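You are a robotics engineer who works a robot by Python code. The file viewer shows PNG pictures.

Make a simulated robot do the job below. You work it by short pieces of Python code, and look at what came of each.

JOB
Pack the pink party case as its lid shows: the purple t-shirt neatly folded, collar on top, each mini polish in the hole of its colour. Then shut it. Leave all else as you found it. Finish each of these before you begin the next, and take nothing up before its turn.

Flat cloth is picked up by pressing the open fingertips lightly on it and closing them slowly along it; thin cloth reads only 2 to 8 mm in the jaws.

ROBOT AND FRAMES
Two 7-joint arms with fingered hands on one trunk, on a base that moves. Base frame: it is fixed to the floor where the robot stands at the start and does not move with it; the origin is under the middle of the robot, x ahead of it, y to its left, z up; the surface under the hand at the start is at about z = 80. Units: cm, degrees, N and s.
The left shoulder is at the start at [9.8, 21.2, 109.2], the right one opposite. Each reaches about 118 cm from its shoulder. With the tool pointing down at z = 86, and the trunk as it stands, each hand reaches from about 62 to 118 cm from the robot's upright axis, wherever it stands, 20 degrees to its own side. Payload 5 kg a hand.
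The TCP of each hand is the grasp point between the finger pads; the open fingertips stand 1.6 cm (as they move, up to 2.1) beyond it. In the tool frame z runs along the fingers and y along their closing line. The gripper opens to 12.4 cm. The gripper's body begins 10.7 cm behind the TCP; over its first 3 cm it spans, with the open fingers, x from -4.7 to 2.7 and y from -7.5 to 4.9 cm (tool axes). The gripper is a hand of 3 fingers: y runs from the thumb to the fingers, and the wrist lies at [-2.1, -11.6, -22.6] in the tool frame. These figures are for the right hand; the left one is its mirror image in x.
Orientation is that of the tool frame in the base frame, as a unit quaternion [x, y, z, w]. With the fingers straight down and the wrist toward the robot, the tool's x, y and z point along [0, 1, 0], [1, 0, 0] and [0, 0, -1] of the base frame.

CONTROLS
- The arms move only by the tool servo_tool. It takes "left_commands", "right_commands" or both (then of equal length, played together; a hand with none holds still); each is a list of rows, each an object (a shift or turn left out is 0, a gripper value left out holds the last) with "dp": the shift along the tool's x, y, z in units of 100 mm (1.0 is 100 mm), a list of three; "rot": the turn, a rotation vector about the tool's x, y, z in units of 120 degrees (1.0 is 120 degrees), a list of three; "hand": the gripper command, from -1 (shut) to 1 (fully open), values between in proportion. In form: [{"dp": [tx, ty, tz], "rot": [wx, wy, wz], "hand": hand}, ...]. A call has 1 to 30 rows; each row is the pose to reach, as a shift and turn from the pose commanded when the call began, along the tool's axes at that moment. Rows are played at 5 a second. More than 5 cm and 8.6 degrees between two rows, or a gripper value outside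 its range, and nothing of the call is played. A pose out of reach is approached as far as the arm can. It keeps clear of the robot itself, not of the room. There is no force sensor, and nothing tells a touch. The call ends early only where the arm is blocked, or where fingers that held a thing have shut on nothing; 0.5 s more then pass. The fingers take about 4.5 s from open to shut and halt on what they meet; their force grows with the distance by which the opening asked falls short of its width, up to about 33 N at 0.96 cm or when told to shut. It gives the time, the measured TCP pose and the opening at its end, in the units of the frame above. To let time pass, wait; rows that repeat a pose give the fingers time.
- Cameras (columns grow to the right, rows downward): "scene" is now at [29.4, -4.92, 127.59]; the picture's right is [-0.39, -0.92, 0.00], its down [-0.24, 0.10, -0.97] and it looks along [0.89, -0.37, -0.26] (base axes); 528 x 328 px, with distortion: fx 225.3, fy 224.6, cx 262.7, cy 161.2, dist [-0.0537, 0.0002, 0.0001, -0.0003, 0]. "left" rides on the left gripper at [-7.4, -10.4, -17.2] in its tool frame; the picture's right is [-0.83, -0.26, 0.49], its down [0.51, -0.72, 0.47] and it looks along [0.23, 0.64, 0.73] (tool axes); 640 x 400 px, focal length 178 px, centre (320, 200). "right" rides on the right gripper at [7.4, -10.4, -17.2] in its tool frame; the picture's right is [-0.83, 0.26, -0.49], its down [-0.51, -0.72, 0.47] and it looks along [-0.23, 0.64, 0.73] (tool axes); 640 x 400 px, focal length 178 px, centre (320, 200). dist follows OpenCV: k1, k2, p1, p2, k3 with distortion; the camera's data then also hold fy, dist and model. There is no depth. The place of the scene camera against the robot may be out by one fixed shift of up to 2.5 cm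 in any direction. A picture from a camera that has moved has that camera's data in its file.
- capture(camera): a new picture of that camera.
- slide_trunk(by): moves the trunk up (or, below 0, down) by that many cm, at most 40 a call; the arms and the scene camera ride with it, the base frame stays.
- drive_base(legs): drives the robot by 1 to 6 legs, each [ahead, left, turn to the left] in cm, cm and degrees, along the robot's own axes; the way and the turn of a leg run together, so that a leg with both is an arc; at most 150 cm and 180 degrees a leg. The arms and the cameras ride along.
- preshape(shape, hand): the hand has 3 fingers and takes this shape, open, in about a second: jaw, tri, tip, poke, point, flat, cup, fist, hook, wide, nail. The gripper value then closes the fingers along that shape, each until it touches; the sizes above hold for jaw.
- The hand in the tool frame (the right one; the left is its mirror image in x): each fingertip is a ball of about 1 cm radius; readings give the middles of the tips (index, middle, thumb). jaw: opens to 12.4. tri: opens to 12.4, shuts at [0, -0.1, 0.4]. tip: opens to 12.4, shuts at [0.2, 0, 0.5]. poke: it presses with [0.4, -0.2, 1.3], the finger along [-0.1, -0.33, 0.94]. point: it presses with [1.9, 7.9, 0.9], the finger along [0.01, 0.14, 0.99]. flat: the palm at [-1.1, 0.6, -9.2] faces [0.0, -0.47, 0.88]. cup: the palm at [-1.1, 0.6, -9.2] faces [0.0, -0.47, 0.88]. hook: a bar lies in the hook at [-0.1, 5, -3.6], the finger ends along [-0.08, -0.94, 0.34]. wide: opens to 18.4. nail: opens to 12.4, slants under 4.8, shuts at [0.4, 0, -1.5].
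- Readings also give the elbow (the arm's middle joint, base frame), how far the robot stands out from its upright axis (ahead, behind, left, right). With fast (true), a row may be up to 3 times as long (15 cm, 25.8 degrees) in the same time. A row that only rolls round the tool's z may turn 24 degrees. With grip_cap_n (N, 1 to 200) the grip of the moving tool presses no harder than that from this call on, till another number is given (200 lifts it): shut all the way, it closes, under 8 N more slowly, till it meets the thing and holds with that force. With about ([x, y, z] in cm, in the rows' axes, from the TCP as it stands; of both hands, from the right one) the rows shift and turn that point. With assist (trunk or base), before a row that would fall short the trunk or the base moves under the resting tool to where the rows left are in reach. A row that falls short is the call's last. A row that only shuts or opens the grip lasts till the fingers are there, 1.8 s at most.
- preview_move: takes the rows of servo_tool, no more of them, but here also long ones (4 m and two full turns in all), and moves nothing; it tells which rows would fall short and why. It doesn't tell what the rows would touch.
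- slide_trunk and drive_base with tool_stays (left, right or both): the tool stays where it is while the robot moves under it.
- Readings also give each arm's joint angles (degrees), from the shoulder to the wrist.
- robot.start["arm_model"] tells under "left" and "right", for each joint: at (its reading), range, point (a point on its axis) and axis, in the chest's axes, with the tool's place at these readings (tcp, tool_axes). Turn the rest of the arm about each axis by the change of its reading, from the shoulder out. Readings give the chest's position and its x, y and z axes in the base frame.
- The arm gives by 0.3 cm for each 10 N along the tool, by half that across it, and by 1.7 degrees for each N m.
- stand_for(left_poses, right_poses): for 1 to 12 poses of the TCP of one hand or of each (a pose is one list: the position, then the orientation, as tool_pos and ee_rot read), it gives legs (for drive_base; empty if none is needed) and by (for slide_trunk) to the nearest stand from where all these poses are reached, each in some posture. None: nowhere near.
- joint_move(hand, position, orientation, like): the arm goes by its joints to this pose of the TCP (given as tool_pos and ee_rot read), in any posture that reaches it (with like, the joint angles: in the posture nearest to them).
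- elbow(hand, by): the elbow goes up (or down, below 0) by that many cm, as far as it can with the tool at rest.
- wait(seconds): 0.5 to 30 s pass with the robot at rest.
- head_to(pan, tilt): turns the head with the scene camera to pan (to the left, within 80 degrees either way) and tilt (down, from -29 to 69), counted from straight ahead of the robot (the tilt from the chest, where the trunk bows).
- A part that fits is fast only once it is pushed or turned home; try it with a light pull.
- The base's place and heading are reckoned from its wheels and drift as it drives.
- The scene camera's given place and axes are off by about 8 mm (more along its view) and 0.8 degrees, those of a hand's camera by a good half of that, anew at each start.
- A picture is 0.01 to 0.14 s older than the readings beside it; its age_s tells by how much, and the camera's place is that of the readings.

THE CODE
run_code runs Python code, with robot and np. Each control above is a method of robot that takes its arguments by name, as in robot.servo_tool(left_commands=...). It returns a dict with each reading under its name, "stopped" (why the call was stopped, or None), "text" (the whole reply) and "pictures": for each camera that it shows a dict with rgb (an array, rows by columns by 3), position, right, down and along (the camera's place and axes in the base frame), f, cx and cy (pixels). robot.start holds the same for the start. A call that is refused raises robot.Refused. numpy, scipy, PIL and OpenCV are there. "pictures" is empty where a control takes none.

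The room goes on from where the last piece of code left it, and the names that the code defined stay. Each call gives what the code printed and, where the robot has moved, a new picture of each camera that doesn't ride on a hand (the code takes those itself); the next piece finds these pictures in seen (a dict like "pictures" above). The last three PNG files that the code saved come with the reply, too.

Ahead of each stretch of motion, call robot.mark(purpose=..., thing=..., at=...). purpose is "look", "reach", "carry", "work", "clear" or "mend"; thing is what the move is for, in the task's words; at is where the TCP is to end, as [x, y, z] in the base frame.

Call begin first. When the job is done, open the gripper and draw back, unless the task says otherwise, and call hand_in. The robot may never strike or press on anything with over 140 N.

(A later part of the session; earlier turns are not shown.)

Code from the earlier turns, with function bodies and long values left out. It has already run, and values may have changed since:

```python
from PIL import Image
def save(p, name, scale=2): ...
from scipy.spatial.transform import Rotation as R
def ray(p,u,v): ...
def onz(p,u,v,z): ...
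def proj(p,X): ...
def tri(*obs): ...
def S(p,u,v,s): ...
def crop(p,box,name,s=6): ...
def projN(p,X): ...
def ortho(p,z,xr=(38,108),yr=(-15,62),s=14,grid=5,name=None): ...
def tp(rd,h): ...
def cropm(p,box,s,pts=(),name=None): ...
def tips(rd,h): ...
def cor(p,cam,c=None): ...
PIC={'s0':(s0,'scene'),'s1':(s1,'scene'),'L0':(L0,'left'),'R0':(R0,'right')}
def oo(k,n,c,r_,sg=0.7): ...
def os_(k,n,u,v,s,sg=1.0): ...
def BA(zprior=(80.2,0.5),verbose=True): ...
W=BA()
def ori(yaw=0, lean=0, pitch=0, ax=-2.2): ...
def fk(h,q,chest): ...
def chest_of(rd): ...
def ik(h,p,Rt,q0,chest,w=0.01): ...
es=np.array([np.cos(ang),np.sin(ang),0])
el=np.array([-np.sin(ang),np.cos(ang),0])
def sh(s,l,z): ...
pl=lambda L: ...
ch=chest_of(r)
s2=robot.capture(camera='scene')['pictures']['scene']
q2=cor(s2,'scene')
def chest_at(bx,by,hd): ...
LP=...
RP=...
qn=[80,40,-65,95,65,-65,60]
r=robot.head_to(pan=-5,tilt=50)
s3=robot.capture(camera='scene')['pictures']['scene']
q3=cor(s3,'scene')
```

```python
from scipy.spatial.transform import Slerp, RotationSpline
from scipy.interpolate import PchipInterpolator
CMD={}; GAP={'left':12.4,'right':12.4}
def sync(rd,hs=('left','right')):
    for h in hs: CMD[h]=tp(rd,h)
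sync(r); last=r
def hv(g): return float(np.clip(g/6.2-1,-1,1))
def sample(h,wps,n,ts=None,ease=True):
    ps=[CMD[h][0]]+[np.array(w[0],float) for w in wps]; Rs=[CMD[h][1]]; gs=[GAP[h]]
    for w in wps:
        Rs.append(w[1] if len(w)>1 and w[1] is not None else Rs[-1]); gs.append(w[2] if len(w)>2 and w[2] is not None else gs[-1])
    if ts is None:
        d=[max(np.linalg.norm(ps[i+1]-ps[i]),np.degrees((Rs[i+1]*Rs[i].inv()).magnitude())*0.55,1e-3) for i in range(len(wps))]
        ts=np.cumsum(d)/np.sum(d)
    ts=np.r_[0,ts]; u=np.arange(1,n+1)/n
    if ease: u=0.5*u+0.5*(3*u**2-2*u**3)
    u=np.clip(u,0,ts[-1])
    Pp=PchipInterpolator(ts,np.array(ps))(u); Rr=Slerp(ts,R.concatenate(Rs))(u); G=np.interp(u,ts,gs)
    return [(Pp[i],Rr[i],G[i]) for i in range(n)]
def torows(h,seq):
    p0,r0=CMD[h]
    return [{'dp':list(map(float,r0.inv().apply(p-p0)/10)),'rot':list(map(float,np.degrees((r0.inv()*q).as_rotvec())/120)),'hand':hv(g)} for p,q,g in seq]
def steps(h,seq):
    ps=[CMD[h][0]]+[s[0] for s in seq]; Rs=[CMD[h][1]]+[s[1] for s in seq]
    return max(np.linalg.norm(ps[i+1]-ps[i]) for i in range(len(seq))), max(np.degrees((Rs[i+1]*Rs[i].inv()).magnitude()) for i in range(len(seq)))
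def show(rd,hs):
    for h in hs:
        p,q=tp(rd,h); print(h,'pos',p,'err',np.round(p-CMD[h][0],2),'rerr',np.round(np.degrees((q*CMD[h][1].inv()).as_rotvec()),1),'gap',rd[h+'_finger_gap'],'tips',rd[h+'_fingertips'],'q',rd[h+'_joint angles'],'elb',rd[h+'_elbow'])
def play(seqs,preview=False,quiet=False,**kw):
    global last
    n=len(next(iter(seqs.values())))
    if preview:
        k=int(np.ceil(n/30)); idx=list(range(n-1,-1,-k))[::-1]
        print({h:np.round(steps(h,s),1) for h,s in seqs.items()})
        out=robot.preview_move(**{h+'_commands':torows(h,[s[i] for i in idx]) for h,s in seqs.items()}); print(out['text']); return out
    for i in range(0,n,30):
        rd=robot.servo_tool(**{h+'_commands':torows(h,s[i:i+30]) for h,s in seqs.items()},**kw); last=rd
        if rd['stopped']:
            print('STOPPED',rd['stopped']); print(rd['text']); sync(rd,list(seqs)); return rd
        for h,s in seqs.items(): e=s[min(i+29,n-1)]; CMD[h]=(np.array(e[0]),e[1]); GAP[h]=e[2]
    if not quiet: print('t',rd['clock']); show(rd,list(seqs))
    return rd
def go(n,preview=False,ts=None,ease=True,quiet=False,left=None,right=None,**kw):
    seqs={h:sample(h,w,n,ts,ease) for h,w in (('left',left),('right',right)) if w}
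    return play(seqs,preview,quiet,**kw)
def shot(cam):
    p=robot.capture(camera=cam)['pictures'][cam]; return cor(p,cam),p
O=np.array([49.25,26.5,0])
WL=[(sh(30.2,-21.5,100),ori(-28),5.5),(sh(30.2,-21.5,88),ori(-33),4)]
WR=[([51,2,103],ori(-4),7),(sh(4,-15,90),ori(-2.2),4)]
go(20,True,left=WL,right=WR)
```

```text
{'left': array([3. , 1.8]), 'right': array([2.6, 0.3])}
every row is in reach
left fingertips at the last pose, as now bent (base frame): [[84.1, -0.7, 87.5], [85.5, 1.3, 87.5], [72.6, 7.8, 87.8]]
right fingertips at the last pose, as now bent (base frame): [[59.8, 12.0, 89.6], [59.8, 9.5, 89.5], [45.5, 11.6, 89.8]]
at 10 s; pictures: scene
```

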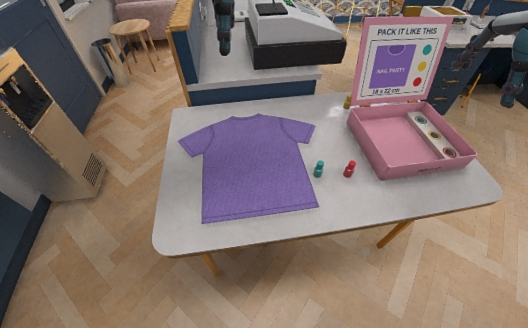

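```python
robot.mark(purpose="reach", thing="purple t-shirt", at=list(map(float,WL[-1][0])))
go(20,left=WL,right=WR)
qL,L1=shot('left'); qR,R1=shot('right'); st1=last
ZT=80.35
def dual(name,box=(170,100,470,400),s=3):
    a=cropm(qL,box,s,tips(last,'left')); b=cropm(qR,box,s,tips(last,'right')); Image.fromarray(np.hstack([a,b])).save(name)
dual('a.png')
ortho(qL,ZT,xr=(60,105),yr=(-25,35),s=18,name='b.png'); ortho(qR,ZT,xr=(40,85),yr=(-15,45),s=18,name='c.png')
```

```text
t 14.9
left pos [78.62  3.94 87.97] err [ 0.02  0.08 -0.03] rerr [0.3 0.2 0.1] gap 4.08 tips [[-0.9, 2.97, 0.53], [1.48, 2.84, 0.5], [0.04, -3.02, 0.32]] q [105.3, 6.3, -96.5, 71.3, 55.1, -53.9, 51.3] elb [53.79, 52.31, 118.69]
right pos [52.66 11.39 89.97] err [-0.01  0.03 -0.03] rerr [-0.2  0.2  0.1] gap 3.88 tips [[0.85, 2.86, 0.47], [-1.66, 2.98, 0.39], [-0.01, -3.01, 0.26]] q [51.9, 50.9, -40.1, 135.0, 30.0, -88.1, 53.0] elb [14.79, -23.51, 99.59]
at 15 s; pictures: scene, a.png, b.png, c.png
```

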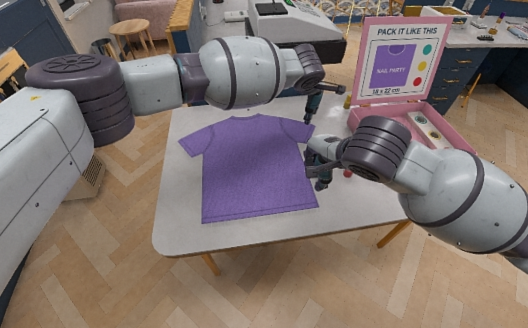

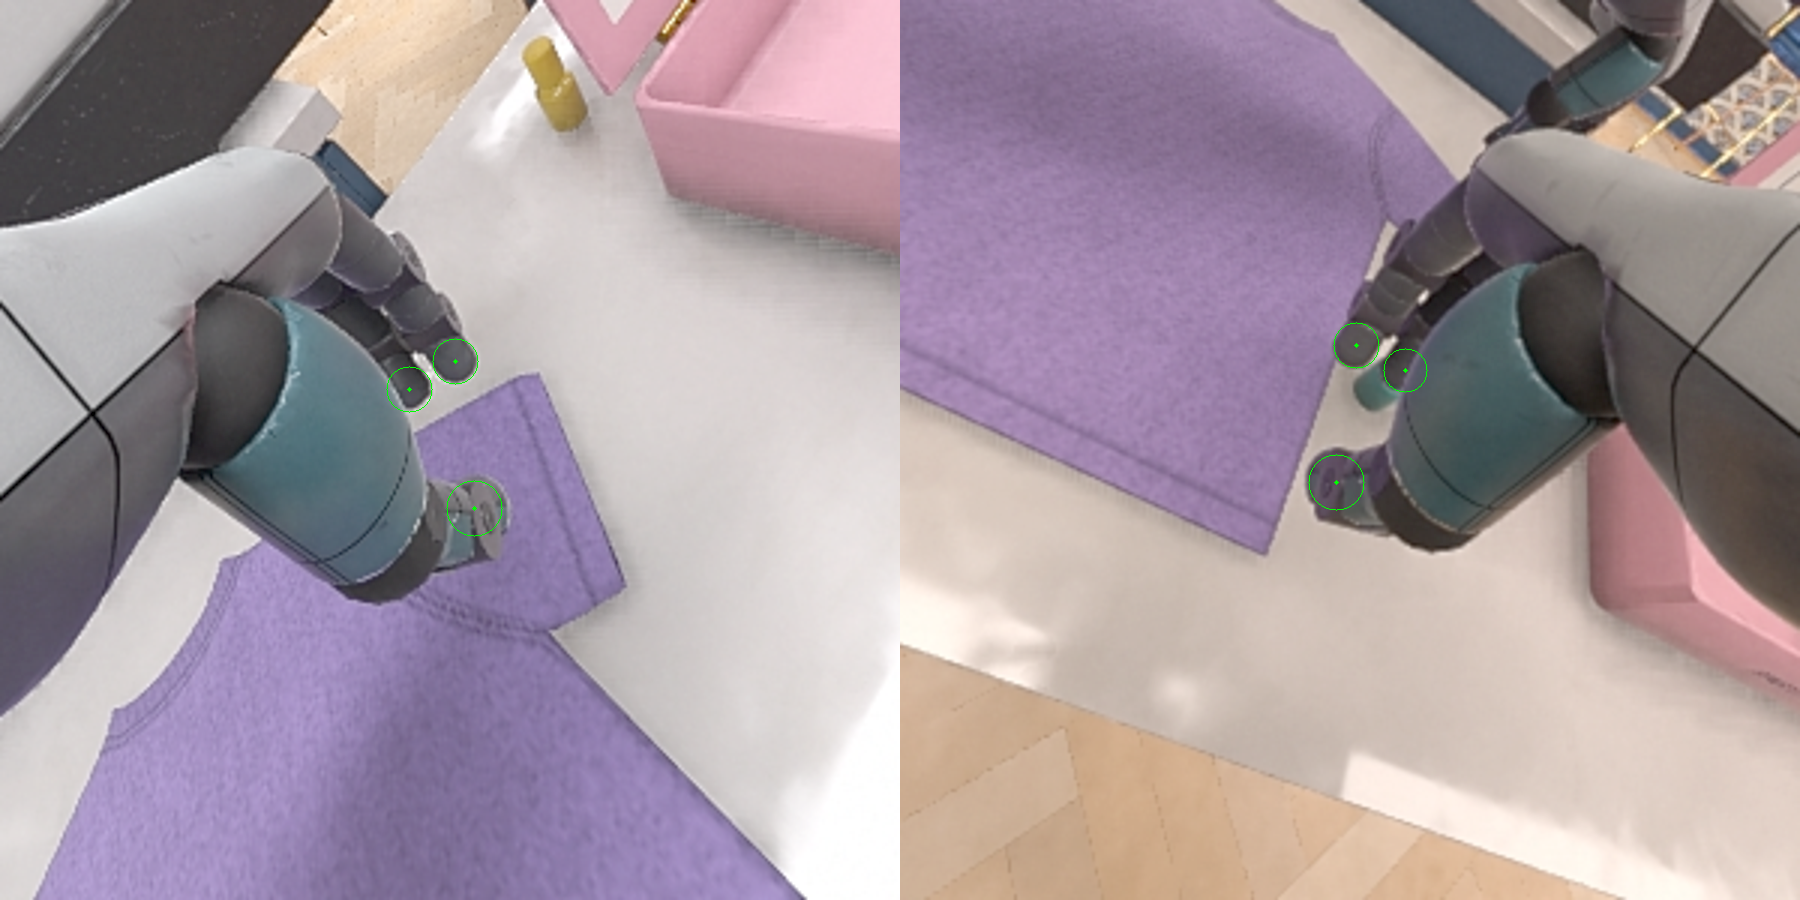

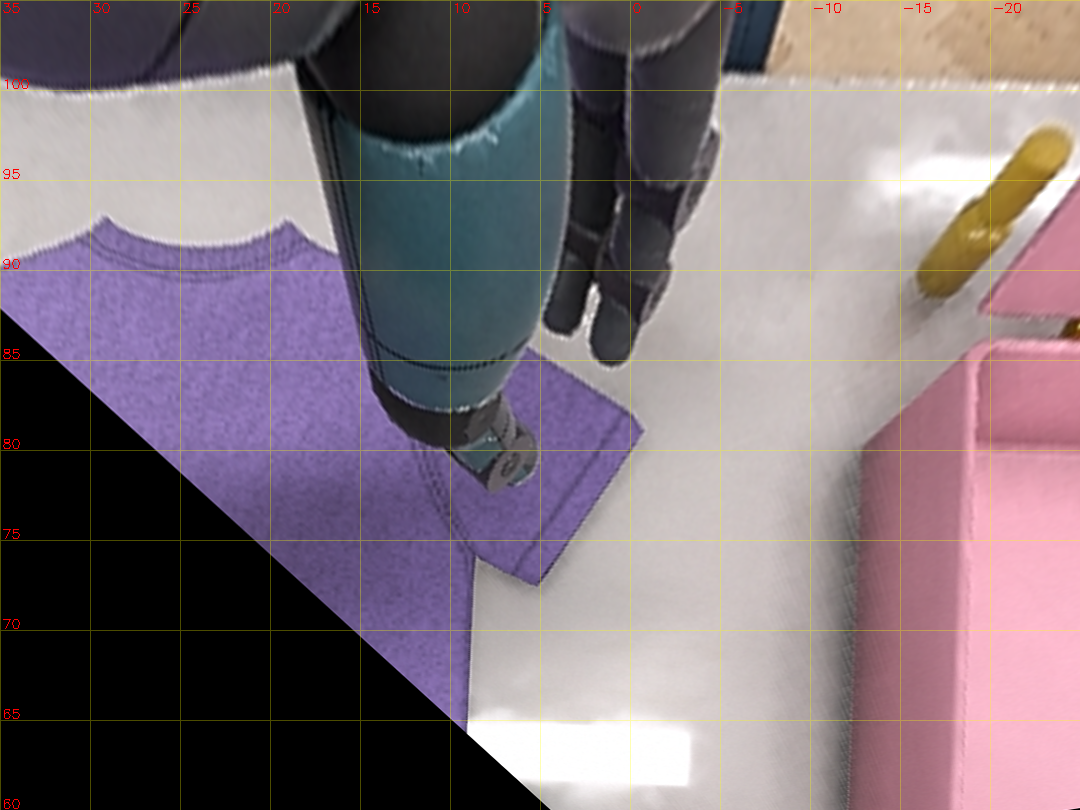

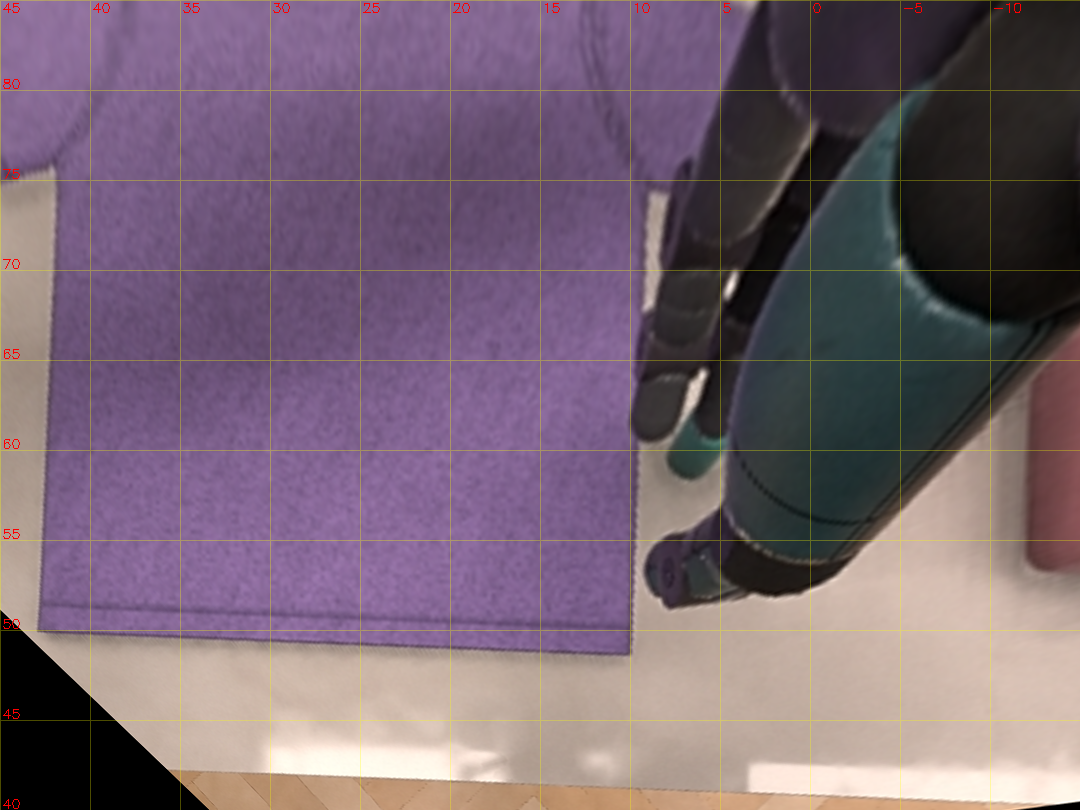

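```python
gL=np.array([78.3,3.0,0]); gR=np.array([52.8,11.7,0]); Z=np.array([0,0,1.])
robot.mark(purpose="reach", thing="purple t-shirt", at=[78.3,3.0,81.6])
go(8,left=[(gL+85*Z,ori(-34),4),(gL+82.1*Z,ori(-34),4)],right=[(gR+85*Z,ori(-2.2),4),(gR+82.1*Z,ori(-2.2),4)])
go(2,left=[(gL+81.6*Z,)],right=[(gR+81.6*Z,)])
```

```text
t 16.9
left pos [78.27  3.1  81.96] err [-0.03  0.1  -0.14] rerr [0.4 0.2 0.1] gap 4.01 tips [[-0.93, 2.84, 0.55], [1.48, 2.84, 0.5], [-0.04, -3.07, 0.31]] q [101.4, 4.2, -98.3, 67.0, 52.7, -49.8, 50.9] elb [52.9, 50.61, 115.39]
right pos [52.78 11.67 82.06] err [-0.02 -0.03 -0.04] rerr [-0.2  0.2  0.1] gap 3.94 tips [[0.77, 2.99, 0.46], [-1.58, 2.93, 0.46], [0.03, -3.1, 0.33]] q [46.1, 50.0, -43.7, 130.2, 22.3, -80.1, 53.4] elb [12.1, -22.6, 97.48]
t 17.6
left pos [78.24  3.1  81.59] err [-0.06  0.1  -0.01] rerr [0.4 0.2 0.2] gap 4.01 tips [[-0.93, 2.84, 0.55], [1.48, 2.84, 0.5], [-0.04, -3.07, 0.31]] q [101.1, 4.1, -98.3, 66.7, 52.4, -49.5, 50.9] elb [52.79, 50.52, 115.2]
right pos [52.79 11.7  81.87] err [-0.01  0.    0.27] rerr [-0.2  0.1  0.1] gap 3.98 tips [[0.78, 2.94, 0.54], [-1.58, 2.93, 0.46], [0.03, -3.1, 0.33]] q [45.9, 50.0, -43.8, 130.0, 22.0, -79.8, 53.4] elb [12.0, -22.61, 97.39]
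at 18 s; pictures: scene
```

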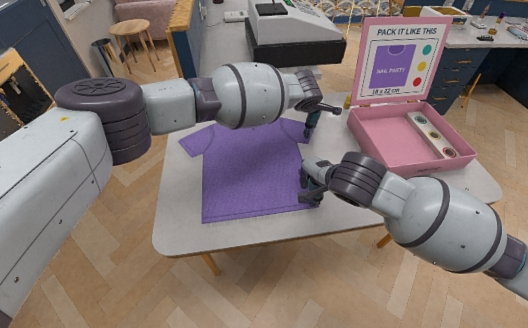

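```python
go(1,left=[(gL+81.3*Z,)])
qL,_=shot('left'); qR,_=shot('right'); dual('a.png',box=(250,160,400,310),s=6)
```

```text
t 18.1
left pos [78.2   3.1  81.31] err [-0.1   0.1   0.01] rerr [0.4 0.2 0.2] gap 4.01 tips [[-0.93, 2.84, 0.55], [1.48, 2.84, 0.5], [-0.04, -3.07, 0.31]] q [100.9, 4.0, -98.4, 66.6, 52.2, -49.4, 51.0] elb [52.8, 50.49, 115.01]
at 18 s; pictures: scene, a.png
```

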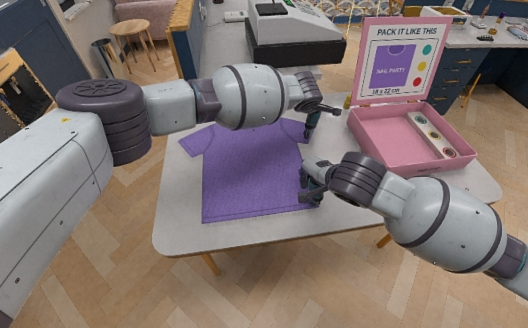

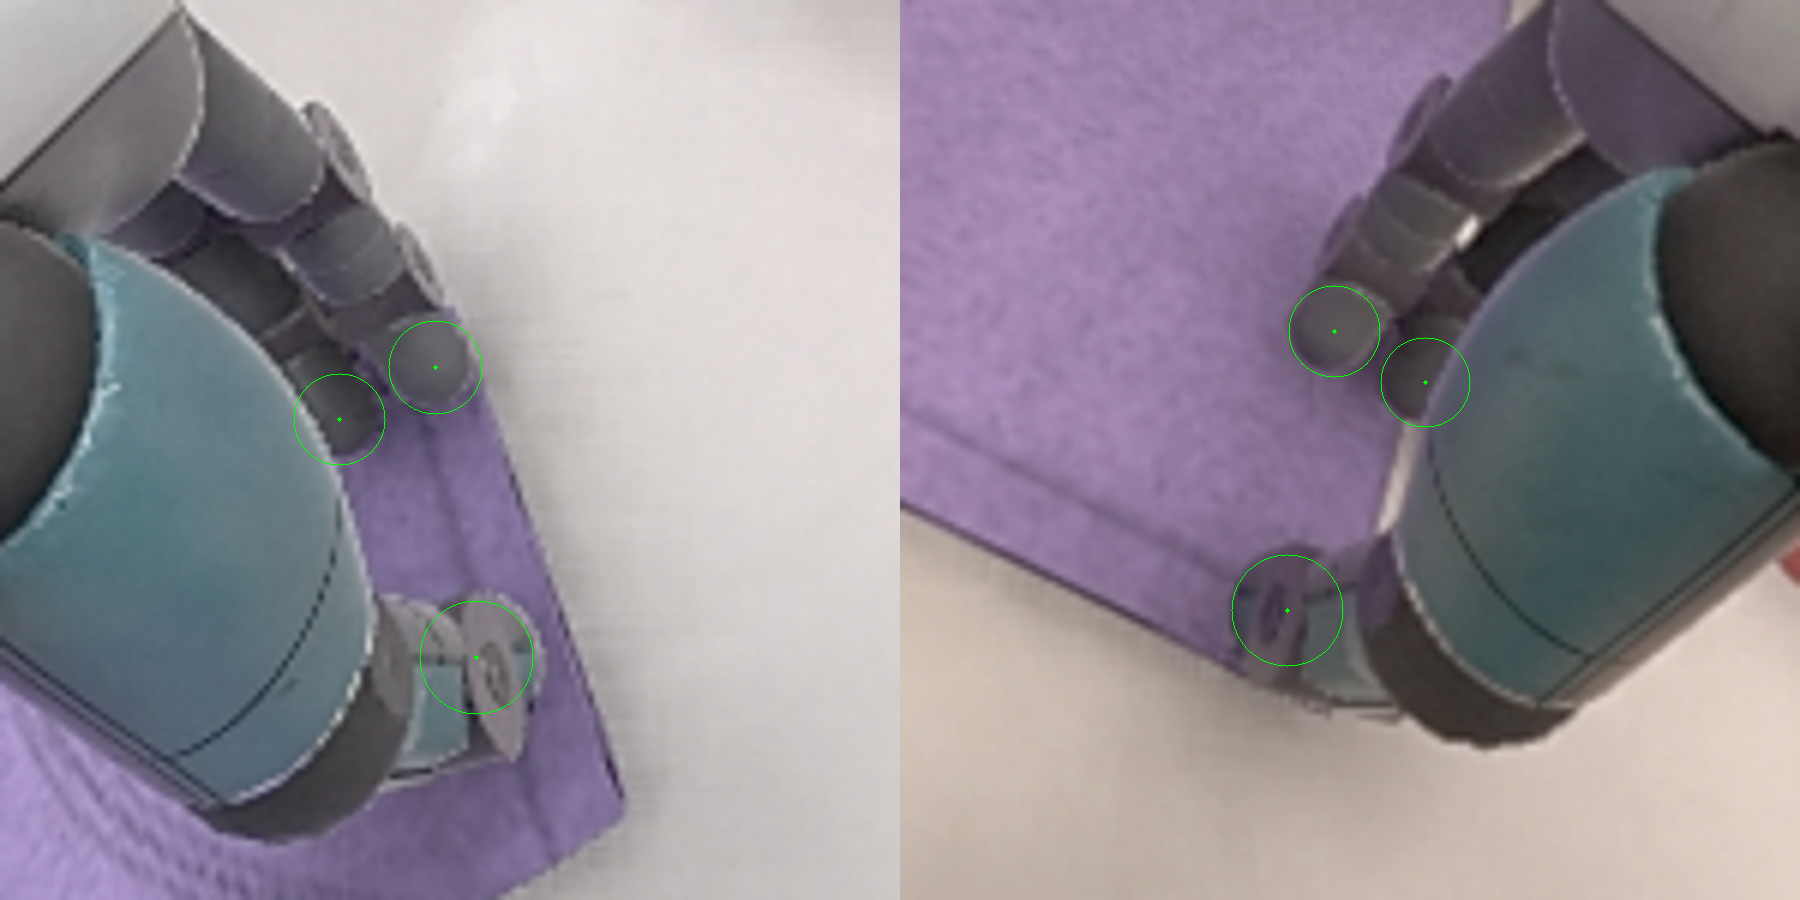

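```python
go(1,left=[(gL+80.9*Z,)])
```

```text
t 18.8
left pos [78.29  3.07 81.2 ] err [-0.01  0.07  0.3 ] rerr [0.2 0.3 0.2] gap 4.05 tips [[-0.93, 2.84, 0.55], [1.48, 2.84, 0.5], [-0.04, -3.07, 0.31]] q [100.7, 3.9, -98.3, 66.2, 52.3, -49.3, 50.7] elb [52.7, 50.41, 114.9]
at 19 s; pictures: scene
```

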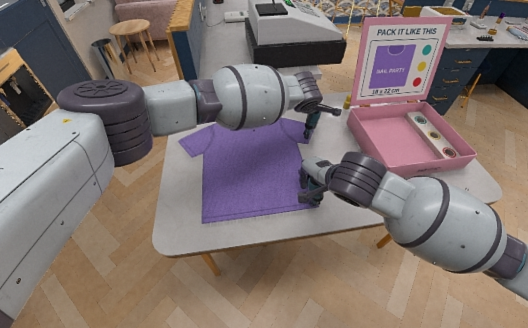

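```python
robot.mark(purpose="work", thing="purple t-shirt", at=[78.3,3.0,81.0])
go(8,ease=False,left=[(gL+80.95*Z,None,0)],right=[(gR+81.6*Z,None,0)])
qL,_=shot('left'); qR,_=shot('right'); dual('a.png',box=(230,140,420,330),s=5)
```

```text
t 21.3
left pos [78.27  3.05 81.1 ] err [-0.03  0.05  0.15] rerr [0.3 0.2 0.2] gap 0.51 tips [[-0.76, 0.98, 0.39], [1.51, 0.51, 0.04], [0.01, 0.11, -0.21]] q [100.6, 3.9, -98.3, 66.2, 52.1, -49.2, 50.9] elb [52.69, 50.4, 114.79]
right pos [52.74 11.73 81.84] err [-0.06  0.03  0.24] rerr [-0.2  0.   0.1] gap 0.44 tips [[0.97, 0.87, 0.4], [-1.49, 0.67, 0.22], [-0.12, -0.08, -0.06]] q [45.8, 50.0, -43.8, 130.0, 21.9, -79.7, 53.4] elb [12.0, -22.61, 97.39]
at 22 s; pictures: scene, a.png
```

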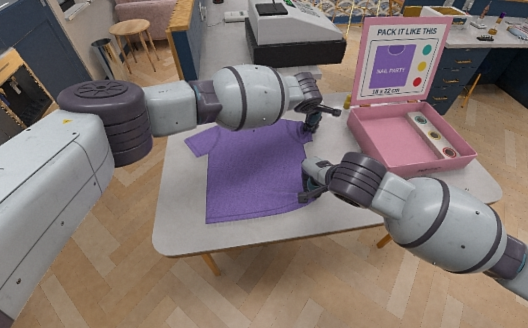

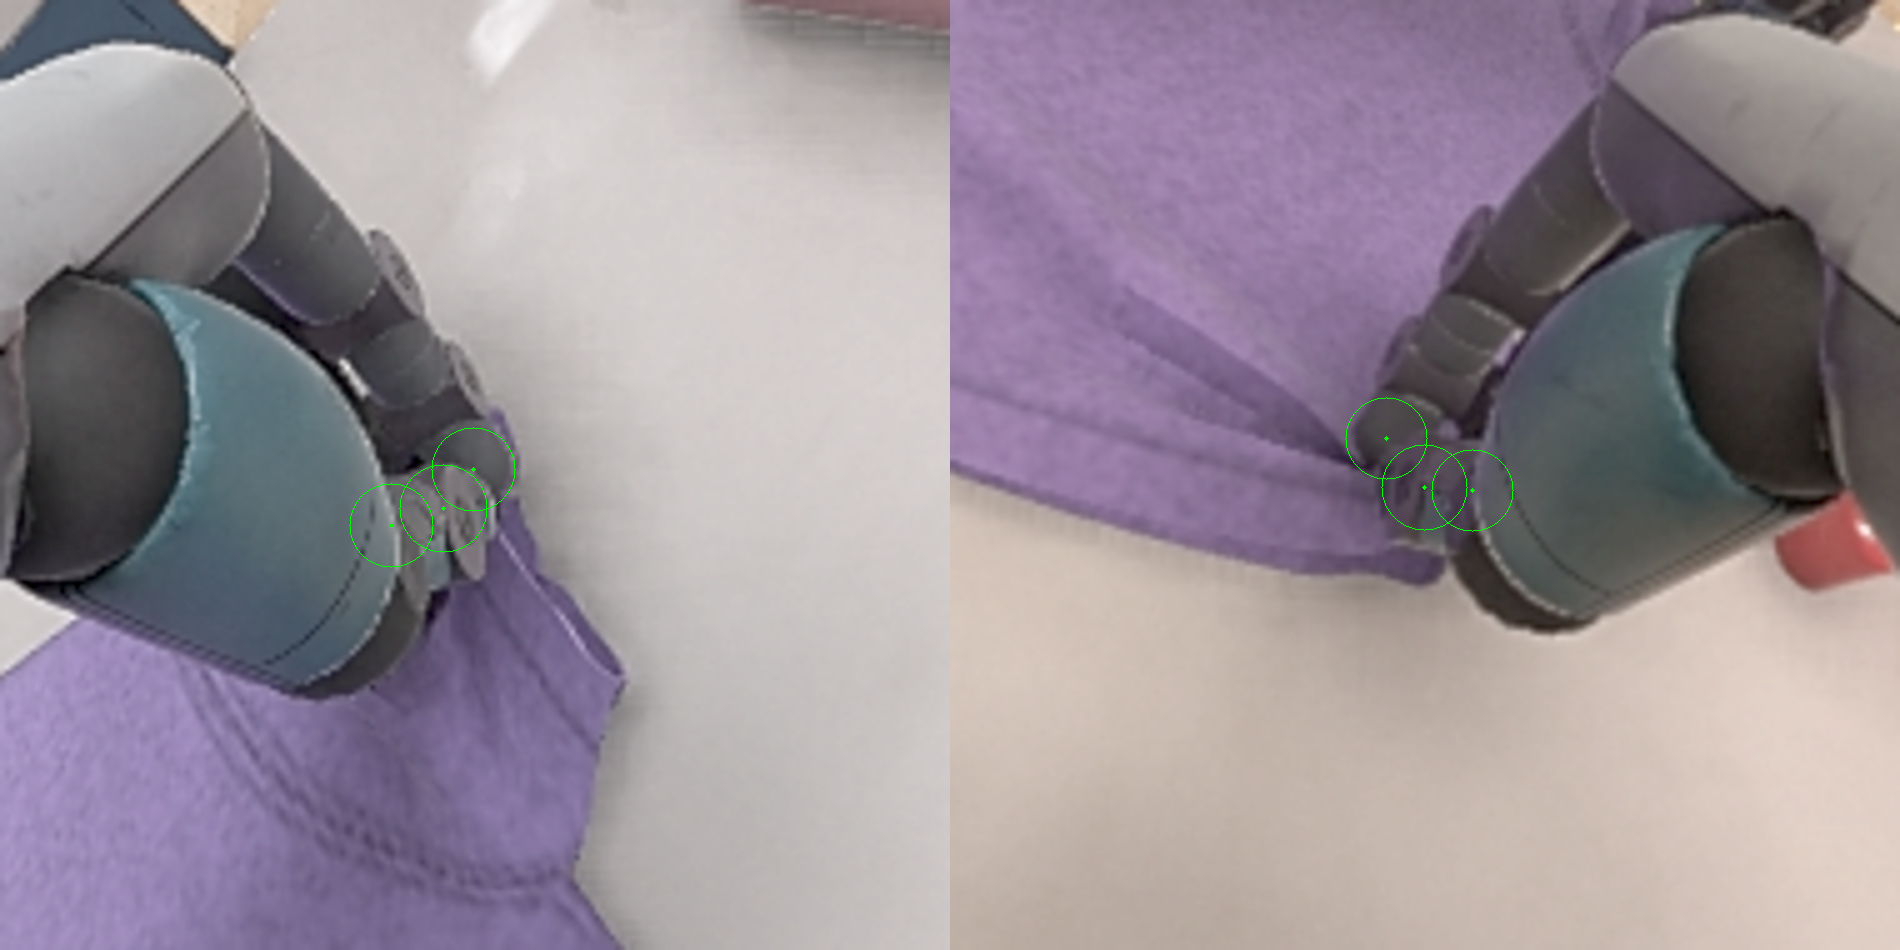

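```python
qS,_=shot('scene'); ortho(qS,ZT,yr=(-10,62),name='a.png')
ortho(qL,79.8,xr=(60,105),yr=(-10,50),s=18,name='b.png'); ortho(qR,ZT,xr=(40,90),yr=(-5,55),s=18,name='c.png')
```

```text
at 22 s; pictures: a.png, b.png, c.png
```

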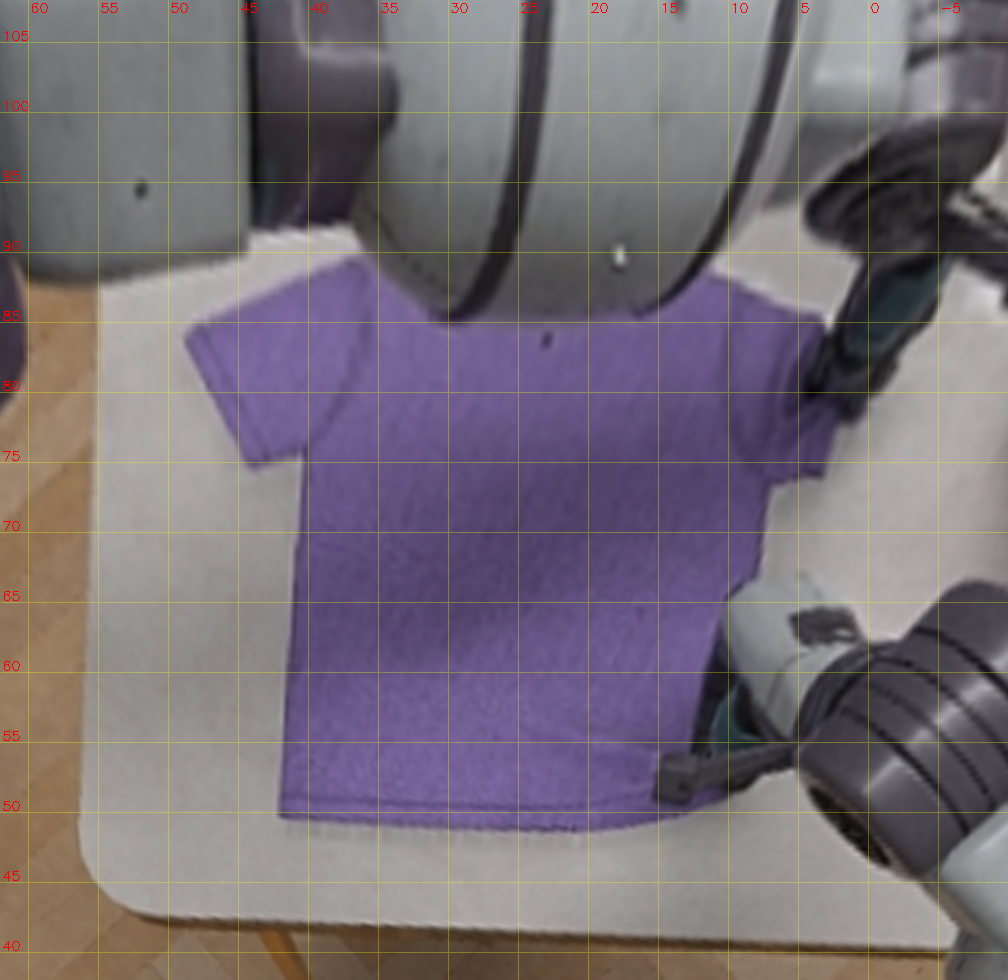

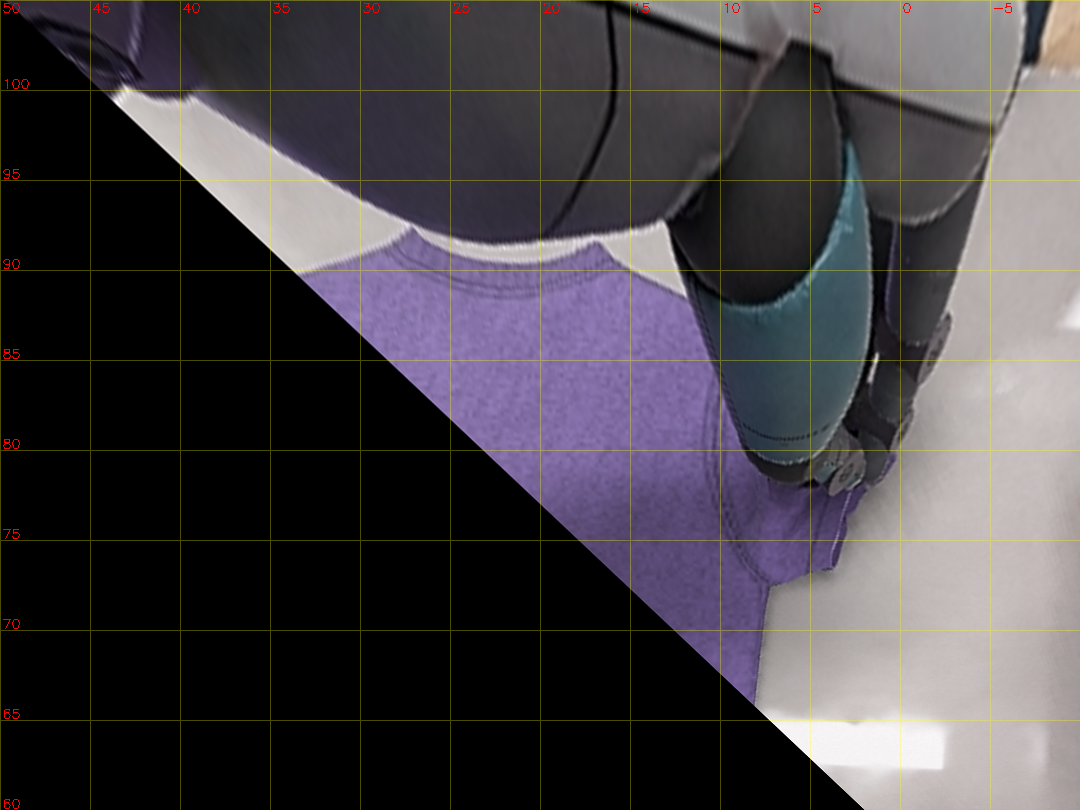

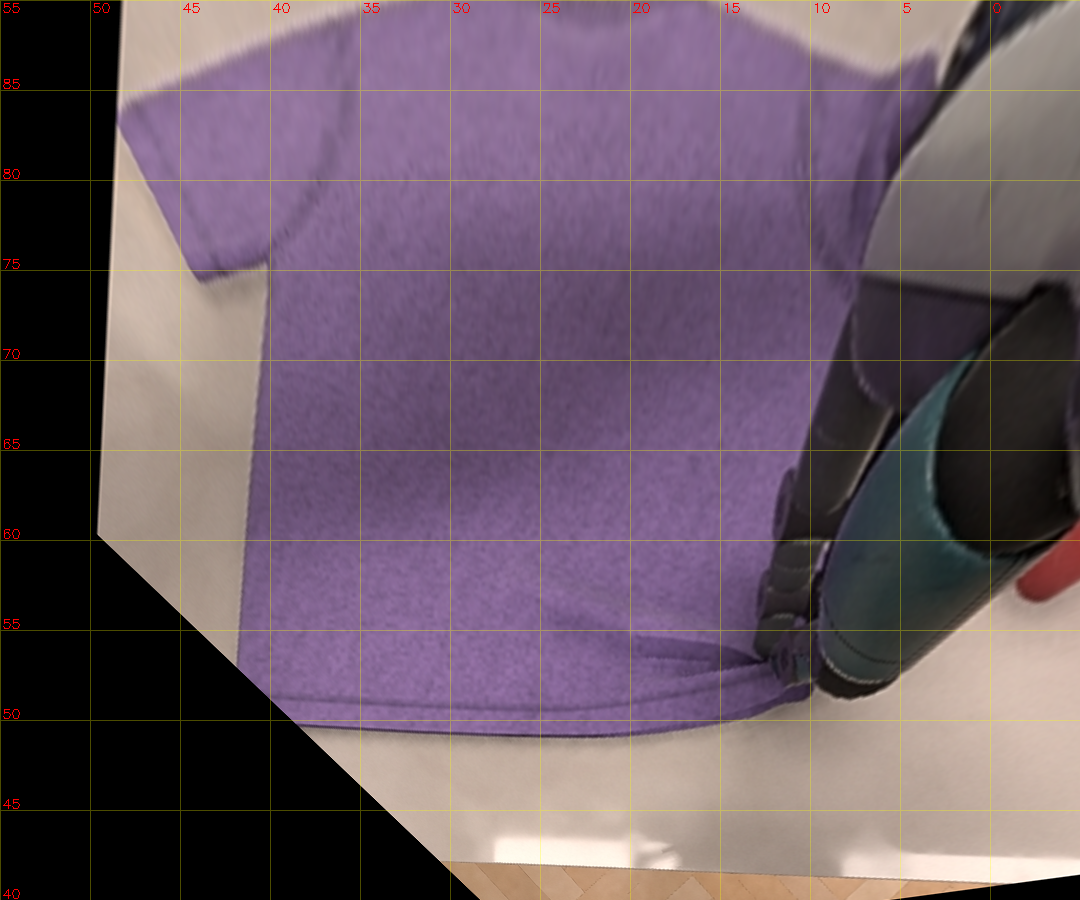

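```python
def frame(o,a):
    global O,es,el,ANG
    ANG=a; O=np.array([o[0],o[1],0.]); a=np.radians(a); es=np.array([np.cos(a),np.sin(a),0]); el=np.array([-np.sin(a),np.cos(a),0])
def tosh(p): d=np.array([p[0],p[1],0])-O; return np.round([d@es,d@el],1)
frame((48.5,25.5),-4.3)
print(tosh(CMD['left'][0]),tosh(CMD['right'][0]))
WL=[(sh(31.2,-18,85.5),ori(-28,4)),(sh(30.8,-10,89),ori(-6,18)),(sh(30.5,-2.5,87.5),ori(14,33)),(sh(30.3,1.5,84.6),ori(22,42))]
WR=[(sh(5.2,-12.5,84),ori(-3,3)),(sh(4.8,-9.3,85.6),ori(-4,12)),(sh(4.5,-6.3,85.2),ori(-4,22)),(sh(4.3,-4.5,84.0),ori(-4,28))]
out=go(22,True,ts=[.2,.5,.8,1],left=WL,right=WR)
if 'every row' in out['text']:
    robot.mark(purpose="work", thing="purple t-shirt", at=list(map(float,WL[-1][0])))
    go(22,ts=[.2,.5,.8,1],left=WL,right=WR)
    qS,pS=shot('scene'); qL,pL=shot('left'); qR,pR=shot('right')
    ortho(qS,ZT,yr=(-10,62),name='a.png'); save(pL,'b.png'); save(pR,'c.png')
```

```text
[ 31.4 -20.2] [  5.3 -13.4]
{'left': array([1.8, 4.9]), 'right': array([0.7, 1.9])}
every row is in reach
left fingertips at the last pose, as now bent (base frame): [[79.7, 23.8, 85.2], [78.6, 25.8, 83.4], [79.4, 25.1, 84.6]]
right fingertips at the last pose, as now bent (base frame): [[53.5, 20.8, 83.5], [52.9, 19.3, 84.5], [52.3, 20.6, 84.2]]
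STOPPED stopped in row 6 (left hand): the held thing left the tool; the commanded pose is now the measured one
clock: 23.5
left_tool_pos: [78.3, 5.4, 85.56]
left_ee_rot: [0.853, 0.521, -0.022, 0.034]
left_finger_gap: 0.03
left_shape: jaw
left_fingertips: [[-1.13, 0.64, 0.4], [1.68, 0.45, 0.16], [0.24, 0.53, -0.37]]
left_joint angles: [101.9, 9.3, -95.7, 74.6, 48.3, -52.3, 61.2]
left_elbow: [53.32, 54.79, 116.19]
right_tool_pos: [52.76, 12.78, 84.05]
right_ee_rot: [0.725, 0.688, -0.02, 0.02]
right_finger_gap: 0.0
right_shape: jaw
right_fingertips: [[0.86, 0.84, 0.49], [-1.43, 0.62, 0.49], [-0.03, -0.79, 0.35]]
right_joint angles: [48.5, 47.5, -45.0, 131.7, 20.1, -86.9, 53.3]
right_elbow: [14.09, -21.27, 96.82]
left joints allow a turn about the tool's z of: [100.0, -100.0]
right joints allow a turn about the tool's z of: [40.0, -110.0]
trunk travel left (down, up): [-46.2, 10.2]
robot x, y, heading: [-2.4, 35.65, -6.6]
stands out: [90.0, 26.0, 33.0, 64.0]
chest position: [2.36, 35.2, 127.8]
chest axes: [[0.9043, -0.1036, -0.4142], [0.1136, 0.9935, -0.0005], [0.4116, -0.0465, 0.9102]]
head pan, tilt: [-5.0, 50.1]
stopped in row 6 (left hand): the held thing left the tool; the commanded pose is now the measured one
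at 24 s; pictures: scene, a.png, b.png, c.png
```

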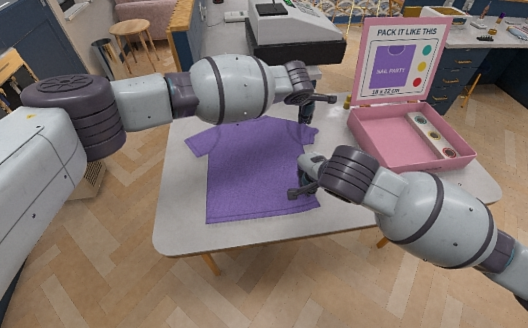

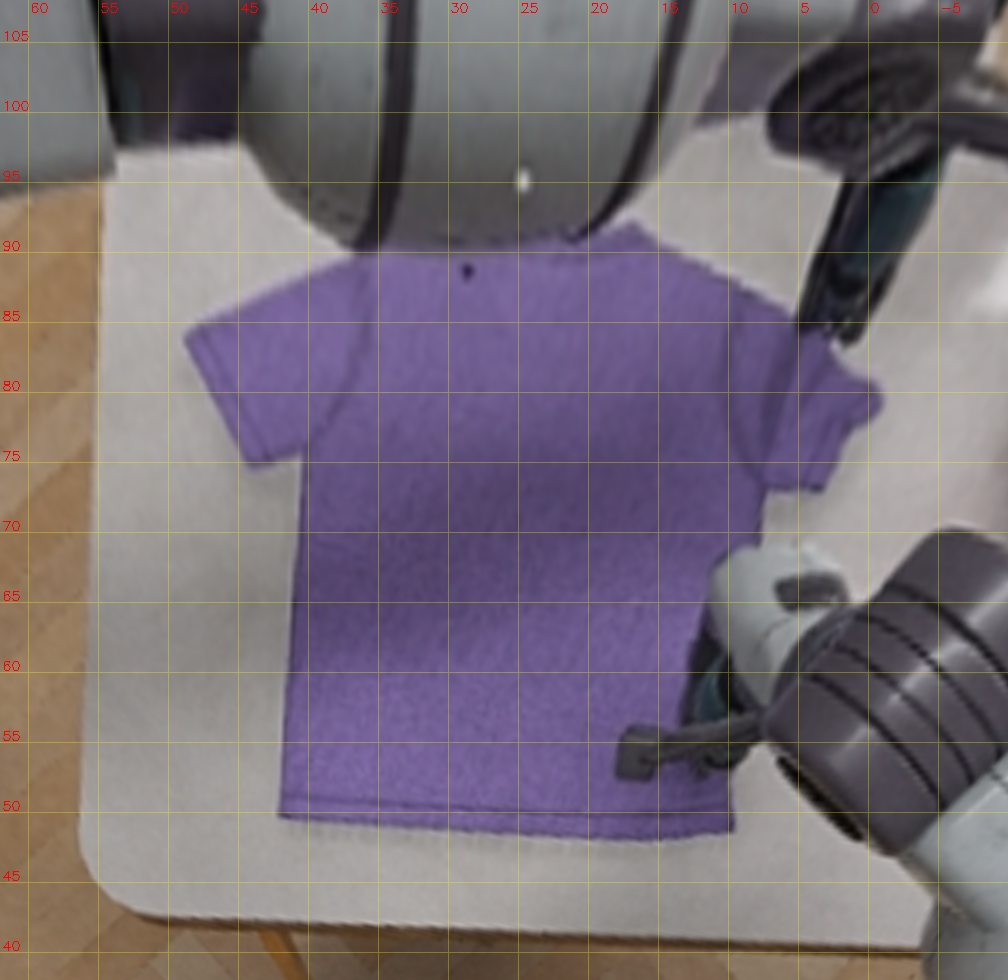

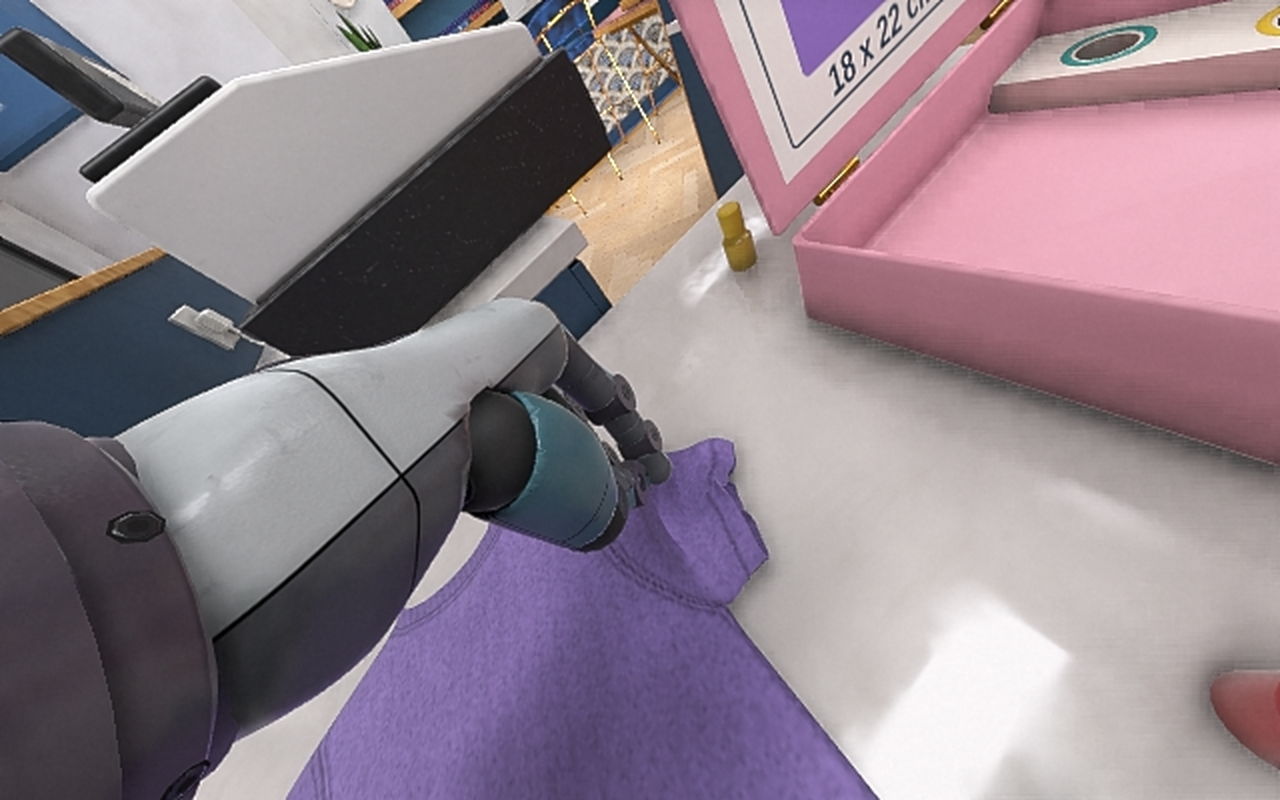

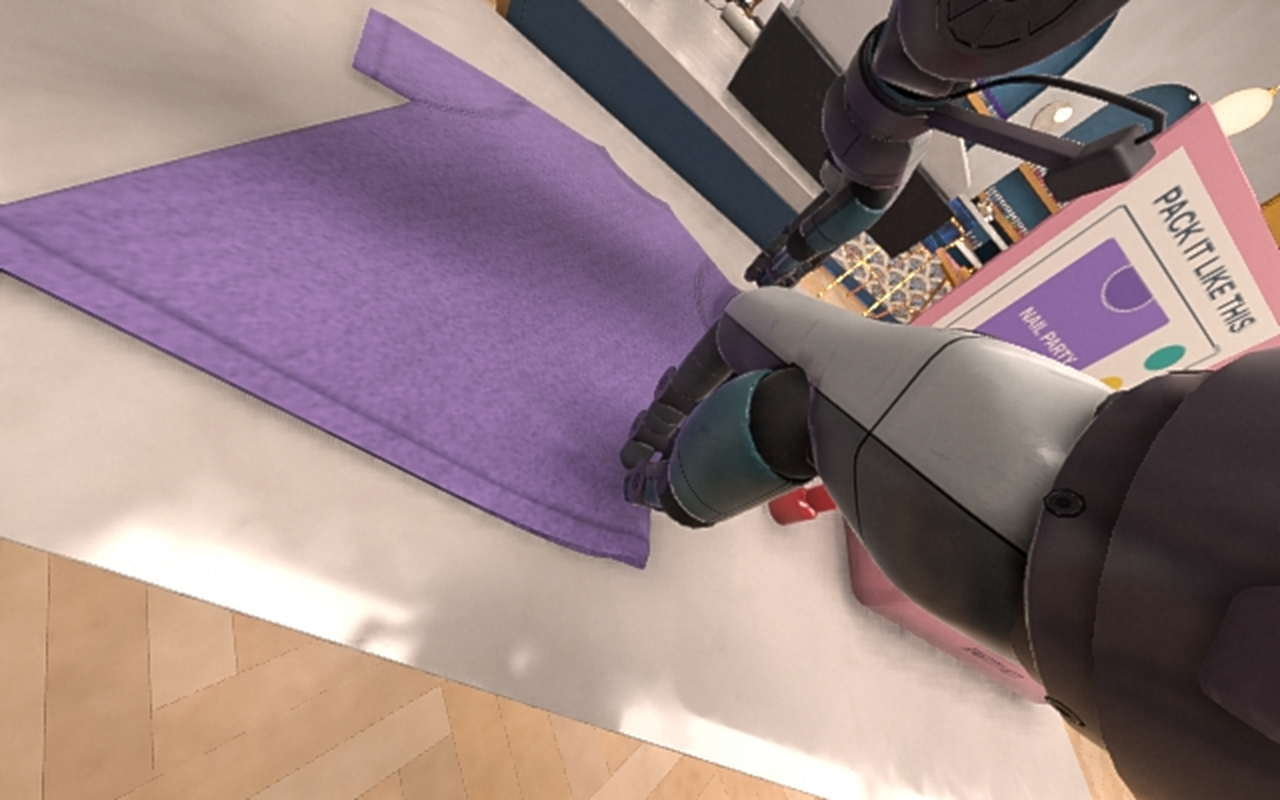

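```python
cropm(qR,(340,60,480,180),8,tips(last,'left'),'a.png')
cropm(qL,(280,180,410,320),8,tips(last,'left'),'b.png')
cropm(qR,(280,170,400,300),8,tips(last,'right'),'c.png')
```

```text
at 24 s; pictures: a.png, b.png, c.png
```

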